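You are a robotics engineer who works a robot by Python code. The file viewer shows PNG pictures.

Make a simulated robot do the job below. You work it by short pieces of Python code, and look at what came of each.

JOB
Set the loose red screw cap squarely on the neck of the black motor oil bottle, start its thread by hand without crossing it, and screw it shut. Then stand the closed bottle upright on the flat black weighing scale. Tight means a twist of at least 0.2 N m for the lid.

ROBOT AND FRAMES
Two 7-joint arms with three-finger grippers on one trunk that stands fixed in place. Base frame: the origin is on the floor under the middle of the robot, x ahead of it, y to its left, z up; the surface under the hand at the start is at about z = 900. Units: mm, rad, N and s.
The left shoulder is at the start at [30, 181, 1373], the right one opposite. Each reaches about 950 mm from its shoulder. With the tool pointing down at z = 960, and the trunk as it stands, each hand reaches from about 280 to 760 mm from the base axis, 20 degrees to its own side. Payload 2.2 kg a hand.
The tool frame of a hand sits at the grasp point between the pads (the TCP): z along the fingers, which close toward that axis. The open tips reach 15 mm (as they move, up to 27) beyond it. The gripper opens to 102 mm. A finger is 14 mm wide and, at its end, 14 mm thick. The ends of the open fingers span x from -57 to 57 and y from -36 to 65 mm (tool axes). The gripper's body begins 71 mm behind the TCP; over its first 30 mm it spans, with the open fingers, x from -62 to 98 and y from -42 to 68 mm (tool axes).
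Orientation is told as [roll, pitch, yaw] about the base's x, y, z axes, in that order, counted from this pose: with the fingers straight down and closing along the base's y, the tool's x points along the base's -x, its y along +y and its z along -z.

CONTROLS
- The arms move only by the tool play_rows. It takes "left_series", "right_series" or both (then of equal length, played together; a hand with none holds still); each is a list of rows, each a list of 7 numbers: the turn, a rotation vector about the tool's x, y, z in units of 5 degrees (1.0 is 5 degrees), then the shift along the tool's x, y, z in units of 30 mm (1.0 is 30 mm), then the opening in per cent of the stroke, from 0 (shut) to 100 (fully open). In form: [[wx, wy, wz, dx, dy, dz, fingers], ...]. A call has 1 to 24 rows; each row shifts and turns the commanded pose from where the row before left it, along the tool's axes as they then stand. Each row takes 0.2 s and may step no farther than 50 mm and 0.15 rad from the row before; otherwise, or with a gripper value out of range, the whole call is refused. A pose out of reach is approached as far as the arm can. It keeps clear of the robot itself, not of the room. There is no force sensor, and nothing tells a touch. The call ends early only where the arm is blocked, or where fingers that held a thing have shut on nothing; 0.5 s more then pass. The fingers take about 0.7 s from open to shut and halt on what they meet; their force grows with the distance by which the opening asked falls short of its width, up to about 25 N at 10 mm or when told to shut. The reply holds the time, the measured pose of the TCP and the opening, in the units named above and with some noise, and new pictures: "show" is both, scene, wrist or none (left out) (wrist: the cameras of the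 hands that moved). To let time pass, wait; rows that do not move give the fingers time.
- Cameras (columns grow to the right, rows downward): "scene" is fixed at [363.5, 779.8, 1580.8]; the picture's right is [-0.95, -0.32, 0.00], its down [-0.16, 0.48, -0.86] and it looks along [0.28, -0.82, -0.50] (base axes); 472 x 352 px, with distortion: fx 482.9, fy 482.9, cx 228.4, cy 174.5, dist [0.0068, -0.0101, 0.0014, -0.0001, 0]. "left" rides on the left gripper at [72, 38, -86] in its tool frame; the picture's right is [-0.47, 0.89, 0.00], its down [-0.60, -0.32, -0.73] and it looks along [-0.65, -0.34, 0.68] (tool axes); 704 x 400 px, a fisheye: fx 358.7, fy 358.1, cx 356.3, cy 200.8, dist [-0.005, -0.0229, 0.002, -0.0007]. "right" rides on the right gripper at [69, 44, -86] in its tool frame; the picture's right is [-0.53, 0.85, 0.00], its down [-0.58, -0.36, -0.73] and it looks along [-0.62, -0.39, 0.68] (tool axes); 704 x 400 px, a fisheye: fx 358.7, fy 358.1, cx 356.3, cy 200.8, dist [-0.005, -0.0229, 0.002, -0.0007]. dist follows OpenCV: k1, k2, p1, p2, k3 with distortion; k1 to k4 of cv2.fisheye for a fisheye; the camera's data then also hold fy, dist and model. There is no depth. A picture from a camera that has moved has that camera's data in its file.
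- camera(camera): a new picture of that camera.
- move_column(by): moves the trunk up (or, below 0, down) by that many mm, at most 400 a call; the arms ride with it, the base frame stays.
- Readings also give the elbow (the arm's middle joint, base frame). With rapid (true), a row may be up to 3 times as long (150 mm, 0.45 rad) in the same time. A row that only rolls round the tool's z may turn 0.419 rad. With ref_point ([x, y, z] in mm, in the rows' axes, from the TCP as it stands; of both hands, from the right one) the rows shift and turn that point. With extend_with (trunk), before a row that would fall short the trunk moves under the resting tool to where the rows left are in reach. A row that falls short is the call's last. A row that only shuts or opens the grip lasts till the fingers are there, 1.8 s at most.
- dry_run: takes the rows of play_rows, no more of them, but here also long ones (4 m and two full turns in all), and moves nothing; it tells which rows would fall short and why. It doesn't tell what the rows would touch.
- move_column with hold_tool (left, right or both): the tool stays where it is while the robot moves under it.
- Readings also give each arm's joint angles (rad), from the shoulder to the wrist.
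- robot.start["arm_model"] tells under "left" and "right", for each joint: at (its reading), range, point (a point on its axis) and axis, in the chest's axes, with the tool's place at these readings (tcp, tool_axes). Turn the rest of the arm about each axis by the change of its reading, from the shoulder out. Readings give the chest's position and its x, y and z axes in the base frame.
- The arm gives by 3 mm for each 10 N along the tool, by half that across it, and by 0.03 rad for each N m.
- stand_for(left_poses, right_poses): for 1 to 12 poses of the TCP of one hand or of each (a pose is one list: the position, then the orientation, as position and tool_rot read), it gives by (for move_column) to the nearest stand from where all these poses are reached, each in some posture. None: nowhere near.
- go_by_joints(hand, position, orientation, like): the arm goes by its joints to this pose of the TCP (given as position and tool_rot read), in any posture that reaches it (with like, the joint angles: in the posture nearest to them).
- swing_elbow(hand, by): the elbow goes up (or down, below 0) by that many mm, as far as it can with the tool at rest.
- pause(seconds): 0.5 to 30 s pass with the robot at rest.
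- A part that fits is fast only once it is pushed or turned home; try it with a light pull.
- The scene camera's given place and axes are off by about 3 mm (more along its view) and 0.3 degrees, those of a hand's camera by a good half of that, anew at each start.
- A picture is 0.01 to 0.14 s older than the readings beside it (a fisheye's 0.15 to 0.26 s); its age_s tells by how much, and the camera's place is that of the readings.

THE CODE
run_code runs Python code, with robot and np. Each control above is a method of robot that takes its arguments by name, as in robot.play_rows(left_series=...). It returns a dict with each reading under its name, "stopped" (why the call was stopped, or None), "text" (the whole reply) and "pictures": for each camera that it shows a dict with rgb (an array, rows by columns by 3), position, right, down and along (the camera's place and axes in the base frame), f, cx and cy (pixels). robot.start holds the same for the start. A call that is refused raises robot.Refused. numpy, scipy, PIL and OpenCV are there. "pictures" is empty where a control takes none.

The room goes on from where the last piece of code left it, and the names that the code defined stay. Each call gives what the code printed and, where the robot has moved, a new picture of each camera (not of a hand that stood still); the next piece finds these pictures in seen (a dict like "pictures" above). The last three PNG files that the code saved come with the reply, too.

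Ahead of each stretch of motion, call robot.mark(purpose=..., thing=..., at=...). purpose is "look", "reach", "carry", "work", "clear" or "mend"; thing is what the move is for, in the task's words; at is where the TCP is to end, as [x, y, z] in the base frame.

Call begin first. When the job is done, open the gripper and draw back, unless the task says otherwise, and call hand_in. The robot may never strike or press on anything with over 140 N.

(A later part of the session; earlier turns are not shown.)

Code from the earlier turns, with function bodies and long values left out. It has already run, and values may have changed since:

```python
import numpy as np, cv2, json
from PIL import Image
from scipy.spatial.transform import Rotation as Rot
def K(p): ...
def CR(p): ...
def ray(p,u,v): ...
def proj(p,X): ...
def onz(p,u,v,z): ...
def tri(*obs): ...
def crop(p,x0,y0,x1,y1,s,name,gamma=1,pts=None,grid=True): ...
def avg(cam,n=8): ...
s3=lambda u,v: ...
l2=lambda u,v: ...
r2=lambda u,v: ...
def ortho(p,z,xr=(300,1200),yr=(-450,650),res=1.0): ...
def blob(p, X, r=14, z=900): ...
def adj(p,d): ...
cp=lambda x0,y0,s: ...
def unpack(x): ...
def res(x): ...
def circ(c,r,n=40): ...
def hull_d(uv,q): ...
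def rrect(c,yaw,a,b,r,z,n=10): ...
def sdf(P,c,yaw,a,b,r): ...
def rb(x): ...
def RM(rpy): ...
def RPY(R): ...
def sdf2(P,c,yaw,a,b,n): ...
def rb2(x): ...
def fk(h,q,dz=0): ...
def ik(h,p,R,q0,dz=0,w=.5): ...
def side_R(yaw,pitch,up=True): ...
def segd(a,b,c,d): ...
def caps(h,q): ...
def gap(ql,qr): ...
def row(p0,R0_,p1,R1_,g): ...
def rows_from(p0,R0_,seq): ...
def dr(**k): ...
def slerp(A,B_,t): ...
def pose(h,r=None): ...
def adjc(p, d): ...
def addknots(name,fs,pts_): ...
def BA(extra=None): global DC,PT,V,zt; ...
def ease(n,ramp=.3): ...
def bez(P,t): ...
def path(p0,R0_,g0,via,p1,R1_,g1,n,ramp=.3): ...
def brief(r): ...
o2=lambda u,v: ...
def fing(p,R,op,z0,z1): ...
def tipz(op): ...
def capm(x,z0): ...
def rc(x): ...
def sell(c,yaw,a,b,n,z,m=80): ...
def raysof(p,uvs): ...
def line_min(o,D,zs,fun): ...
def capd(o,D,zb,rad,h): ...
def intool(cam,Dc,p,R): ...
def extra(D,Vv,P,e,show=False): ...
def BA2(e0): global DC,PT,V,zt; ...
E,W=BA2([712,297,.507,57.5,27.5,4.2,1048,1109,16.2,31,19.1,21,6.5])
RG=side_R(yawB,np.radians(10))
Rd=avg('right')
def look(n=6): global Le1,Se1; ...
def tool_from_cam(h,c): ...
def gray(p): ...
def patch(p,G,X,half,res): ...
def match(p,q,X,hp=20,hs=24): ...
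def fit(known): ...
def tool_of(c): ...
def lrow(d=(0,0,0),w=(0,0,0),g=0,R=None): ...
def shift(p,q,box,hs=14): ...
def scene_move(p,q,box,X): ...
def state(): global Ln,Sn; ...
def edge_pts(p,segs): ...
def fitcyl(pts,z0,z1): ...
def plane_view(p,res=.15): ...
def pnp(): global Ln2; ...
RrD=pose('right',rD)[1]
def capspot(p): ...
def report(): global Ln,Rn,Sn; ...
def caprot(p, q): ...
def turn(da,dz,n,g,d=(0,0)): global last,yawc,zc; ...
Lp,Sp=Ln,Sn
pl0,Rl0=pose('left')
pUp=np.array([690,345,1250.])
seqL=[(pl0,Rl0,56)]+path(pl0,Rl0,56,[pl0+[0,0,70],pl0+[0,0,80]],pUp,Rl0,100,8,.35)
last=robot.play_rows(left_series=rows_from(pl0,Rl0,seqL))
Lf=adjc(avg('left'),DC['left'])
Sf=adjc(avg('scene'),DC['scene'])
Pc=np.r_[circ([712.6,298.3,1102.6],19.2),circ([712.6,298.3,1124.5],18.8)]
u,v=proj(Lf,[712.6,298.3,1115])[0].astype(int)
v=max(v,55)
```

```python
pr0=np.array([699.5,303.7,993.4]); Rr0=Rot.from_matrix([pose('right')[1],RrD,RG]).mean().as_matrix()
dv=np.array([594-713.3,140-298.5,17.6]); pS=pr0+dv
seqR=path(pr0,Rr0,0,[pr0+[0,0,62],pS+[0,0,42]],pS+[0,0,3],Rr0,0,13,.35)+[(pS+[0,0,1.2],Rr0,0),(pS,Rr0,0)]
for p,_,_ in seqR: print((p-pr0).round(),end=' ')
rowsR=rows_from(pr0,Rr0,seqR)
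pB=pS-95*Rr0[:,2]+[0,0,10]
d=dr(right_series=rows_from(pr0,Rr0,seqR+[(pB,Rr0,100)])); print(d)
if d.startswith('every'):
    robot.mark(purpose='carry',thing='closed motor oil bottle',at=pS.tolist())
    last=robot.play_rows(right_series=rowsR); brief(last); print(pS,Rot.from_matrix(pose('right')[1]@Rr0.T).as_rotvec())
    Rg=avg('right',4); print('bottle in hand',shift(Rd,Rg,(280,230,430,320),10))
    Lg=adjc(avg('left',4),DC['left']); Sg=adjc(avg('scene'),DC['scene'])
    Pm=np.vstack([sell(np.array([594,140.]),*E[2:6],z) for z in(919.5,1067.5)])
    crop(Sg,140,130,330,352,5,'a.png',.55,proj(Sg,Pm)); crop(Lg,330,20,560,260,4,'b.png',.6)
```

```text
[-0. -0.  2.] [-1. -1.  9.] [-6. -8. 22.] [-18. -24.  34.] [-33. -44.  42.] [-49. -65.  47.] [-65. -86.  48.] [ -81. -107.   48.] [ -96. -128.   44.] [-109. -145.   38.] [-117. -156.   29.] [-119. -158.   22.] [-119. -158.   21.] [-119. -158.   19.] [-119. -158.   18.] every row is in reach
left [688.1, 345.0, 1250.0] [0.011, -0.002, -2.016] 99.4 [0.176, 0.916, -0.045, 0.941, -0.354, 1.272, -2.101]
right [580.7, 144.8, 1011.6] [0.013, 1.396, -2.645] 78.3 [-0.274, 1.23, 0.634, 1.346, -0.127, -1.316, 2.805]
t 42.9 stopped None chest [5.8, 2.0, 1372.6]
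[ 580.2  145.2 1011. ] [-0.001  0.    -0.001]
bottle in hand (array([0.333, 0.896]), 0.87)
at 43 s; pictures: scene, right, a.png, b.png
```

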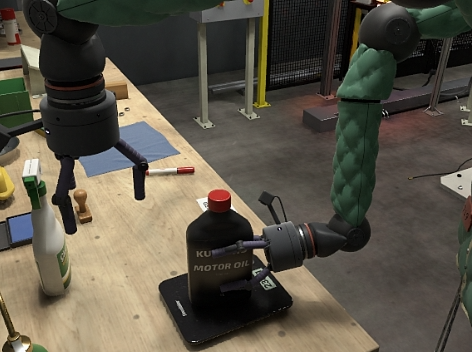

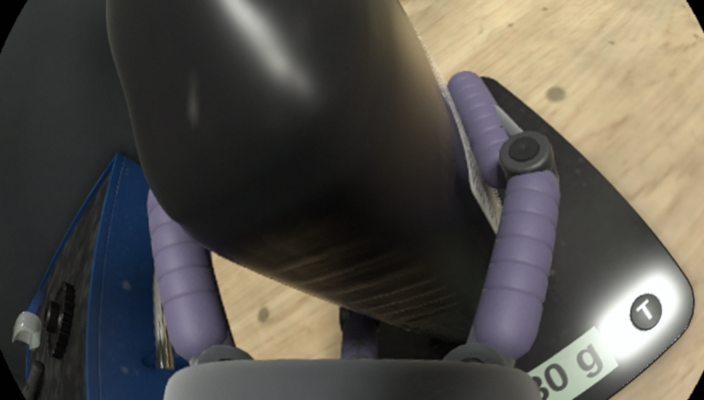

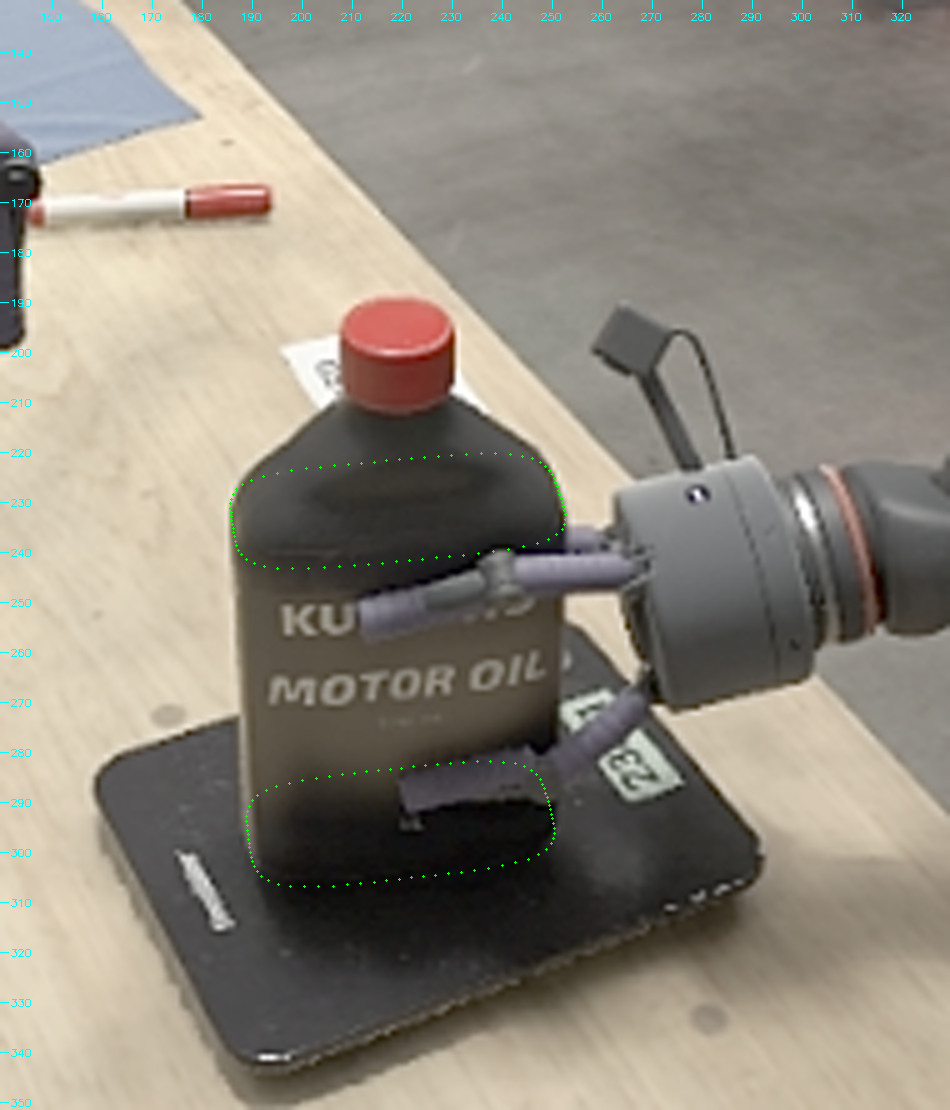

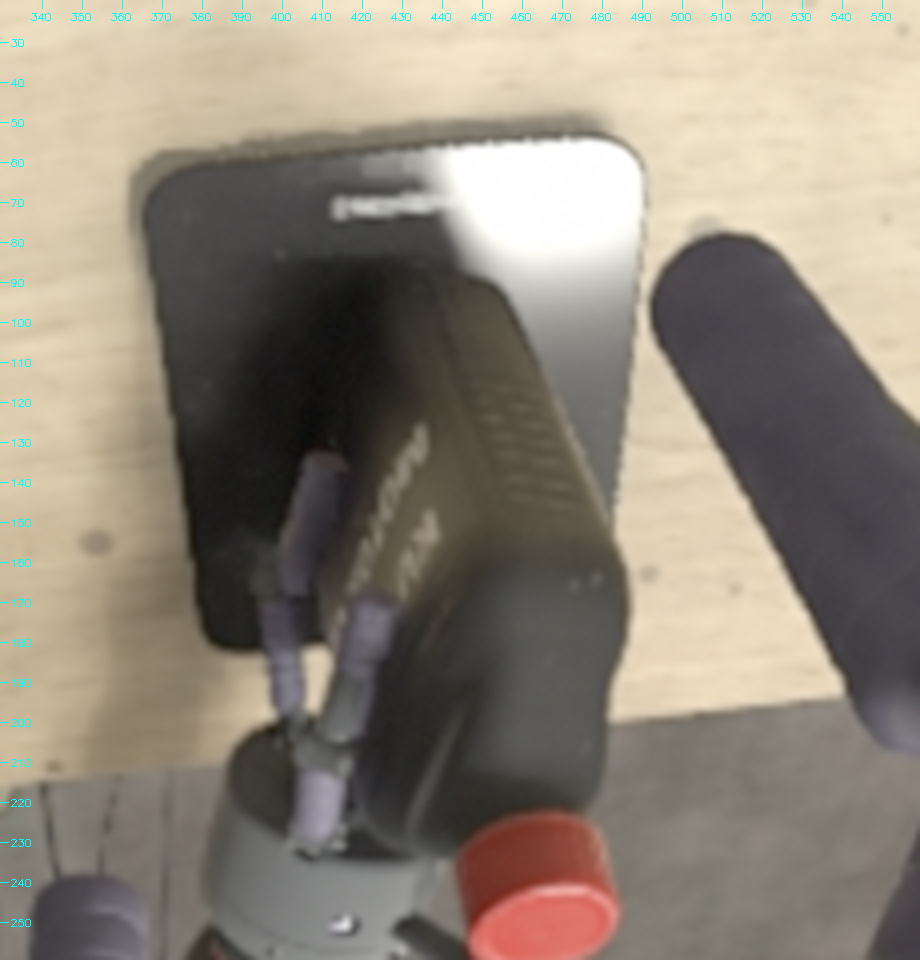

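```python
pr0,_=pose('right'); pB=pr0-135*Rr0[:,2]-2.5*Rr0[:,1]+[0,0,25]
seqR=[(pr0,Rr0,100)]+path(pr0,Rr0,100,[pr0-30*Rr0[:,2]-3*Rr0[:,1],pr0-90*Rr0[:,2]-2.5*Rr0[:,1]],pB,Rr0,100,9,.35)
rowsR=rows_from(pr0,Rr0,seqR); d=dr(right_series=rowsR); print(d,pB)
if d.startswith('every'):
    robot.mark(purpose='clear',thing='closed motor oil bottle',at=pB.tolist())
    last=robot.play_rows(right_series=rowsR); brief(last)
    Sh=adjc(avg('scene'),DC['scene']); Lh=avg('left',4); Rh=avg('right',4)
    print('bottle moved px',shift(Sg,Sh,(184,186,250,236),6))
    crop(Sh,140,130,360,352,5,'a.png',.55); crop(Lh,330,20,560,290,4,'b.png',.6)
```

```text
every row is in reach [ 461.848   85.125 1059.929]
left [688.2, 345.1, 1249.8] [0.011, -0.002, -2.016] 99.4 [0.176, 0.92, -0.047, 0.937, -0.353, 1.274, -2.103]
right [461.1, 84.9, 1058.6] [-0.017, 1.402, -2.674] 99.9 [-0.241, 0.995, 0.801, 1.735, -0.159, -1.637, 2.756]
t 45.7 stopped None chest [5.5, 1.8, 1372.5]
bottle moved px (array([-0.069,  0.049]), 1.0)
at 46 s; pictures: scene, right, a.png, b.png
```

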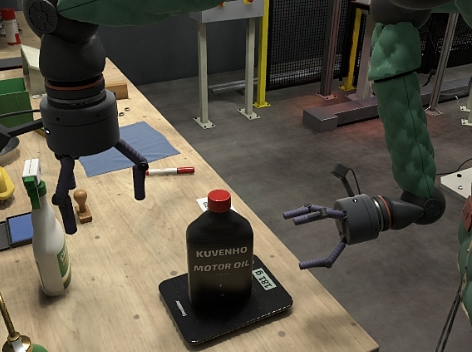

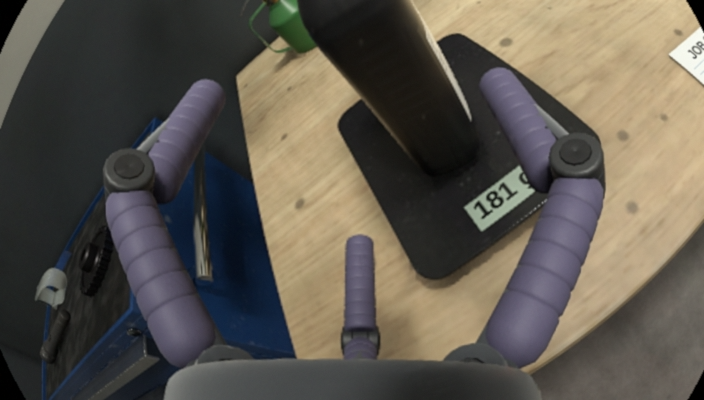

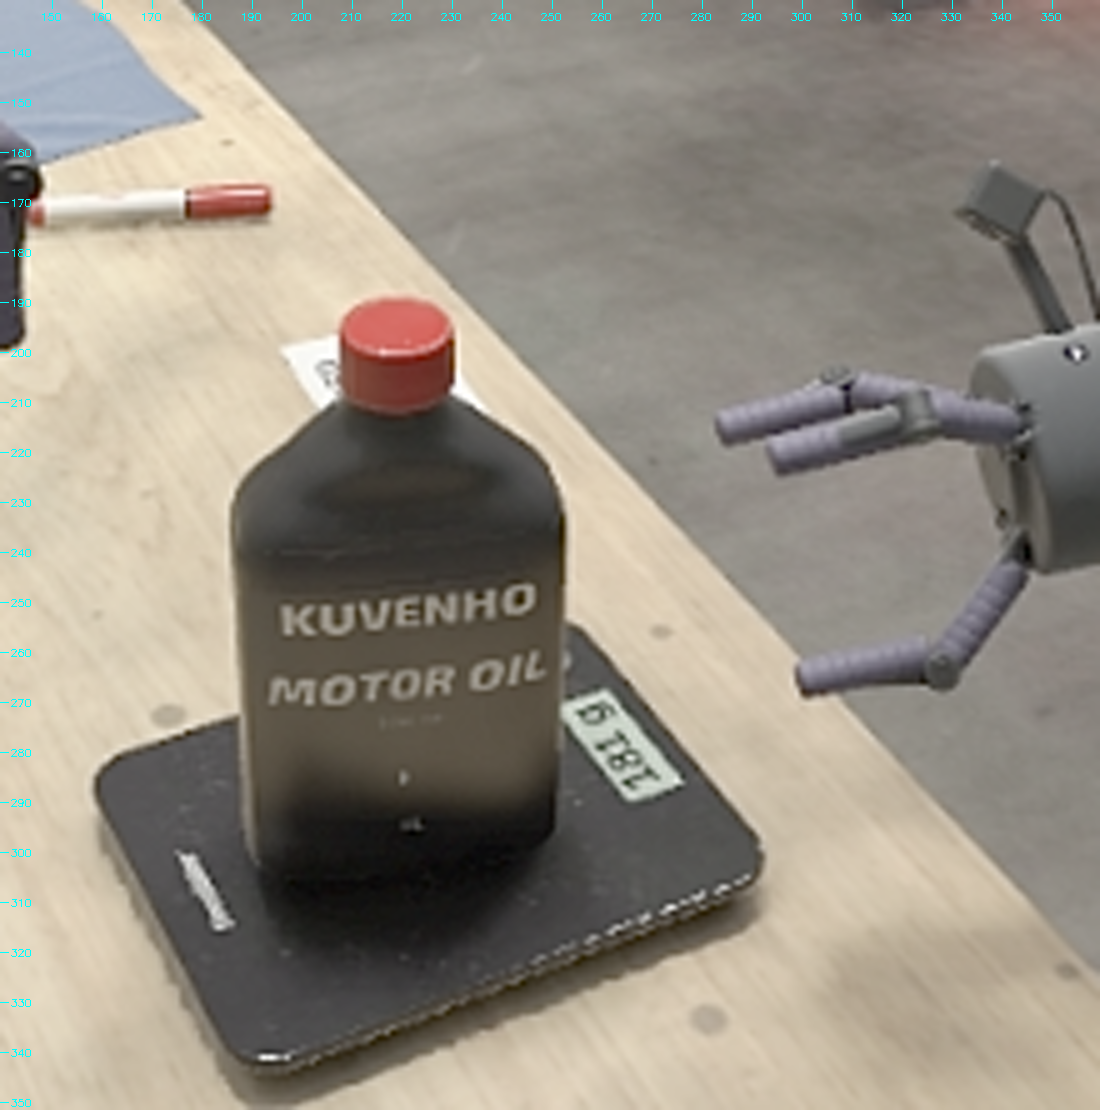

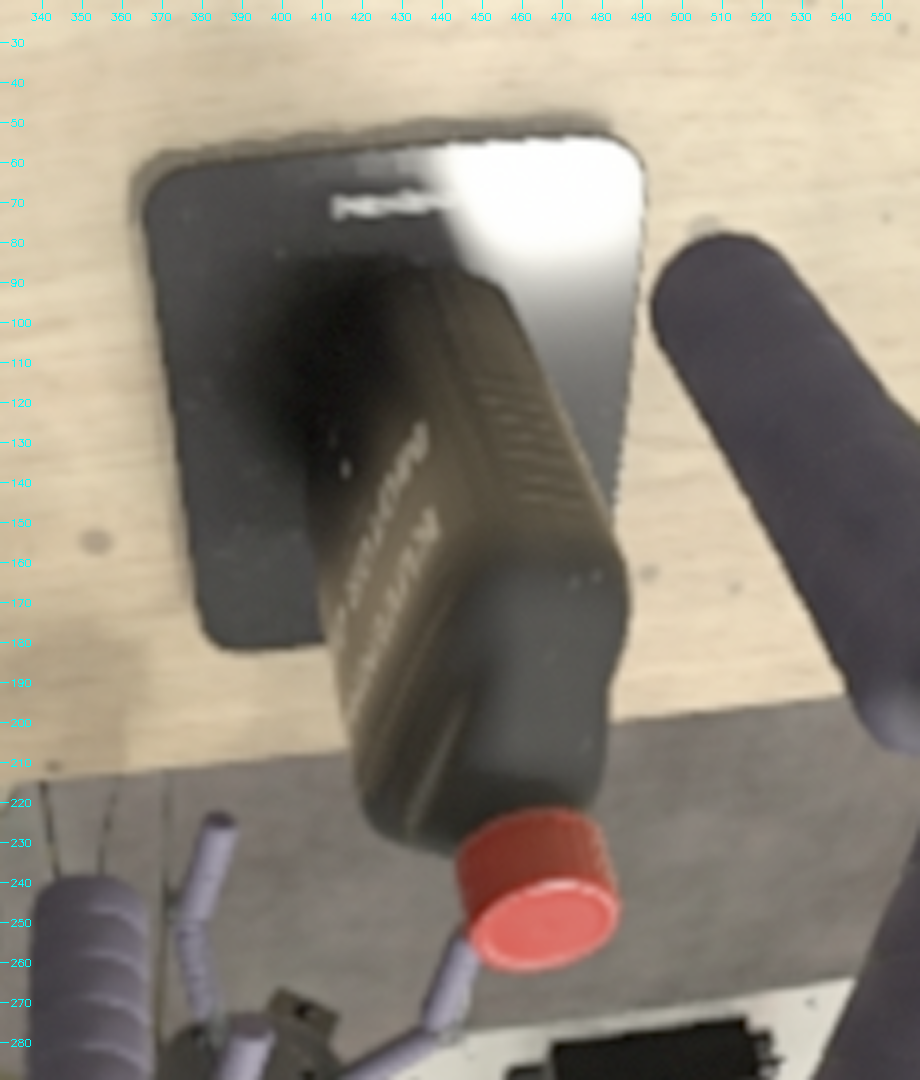

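Request:
hand_in()

```text
Handed in.
```

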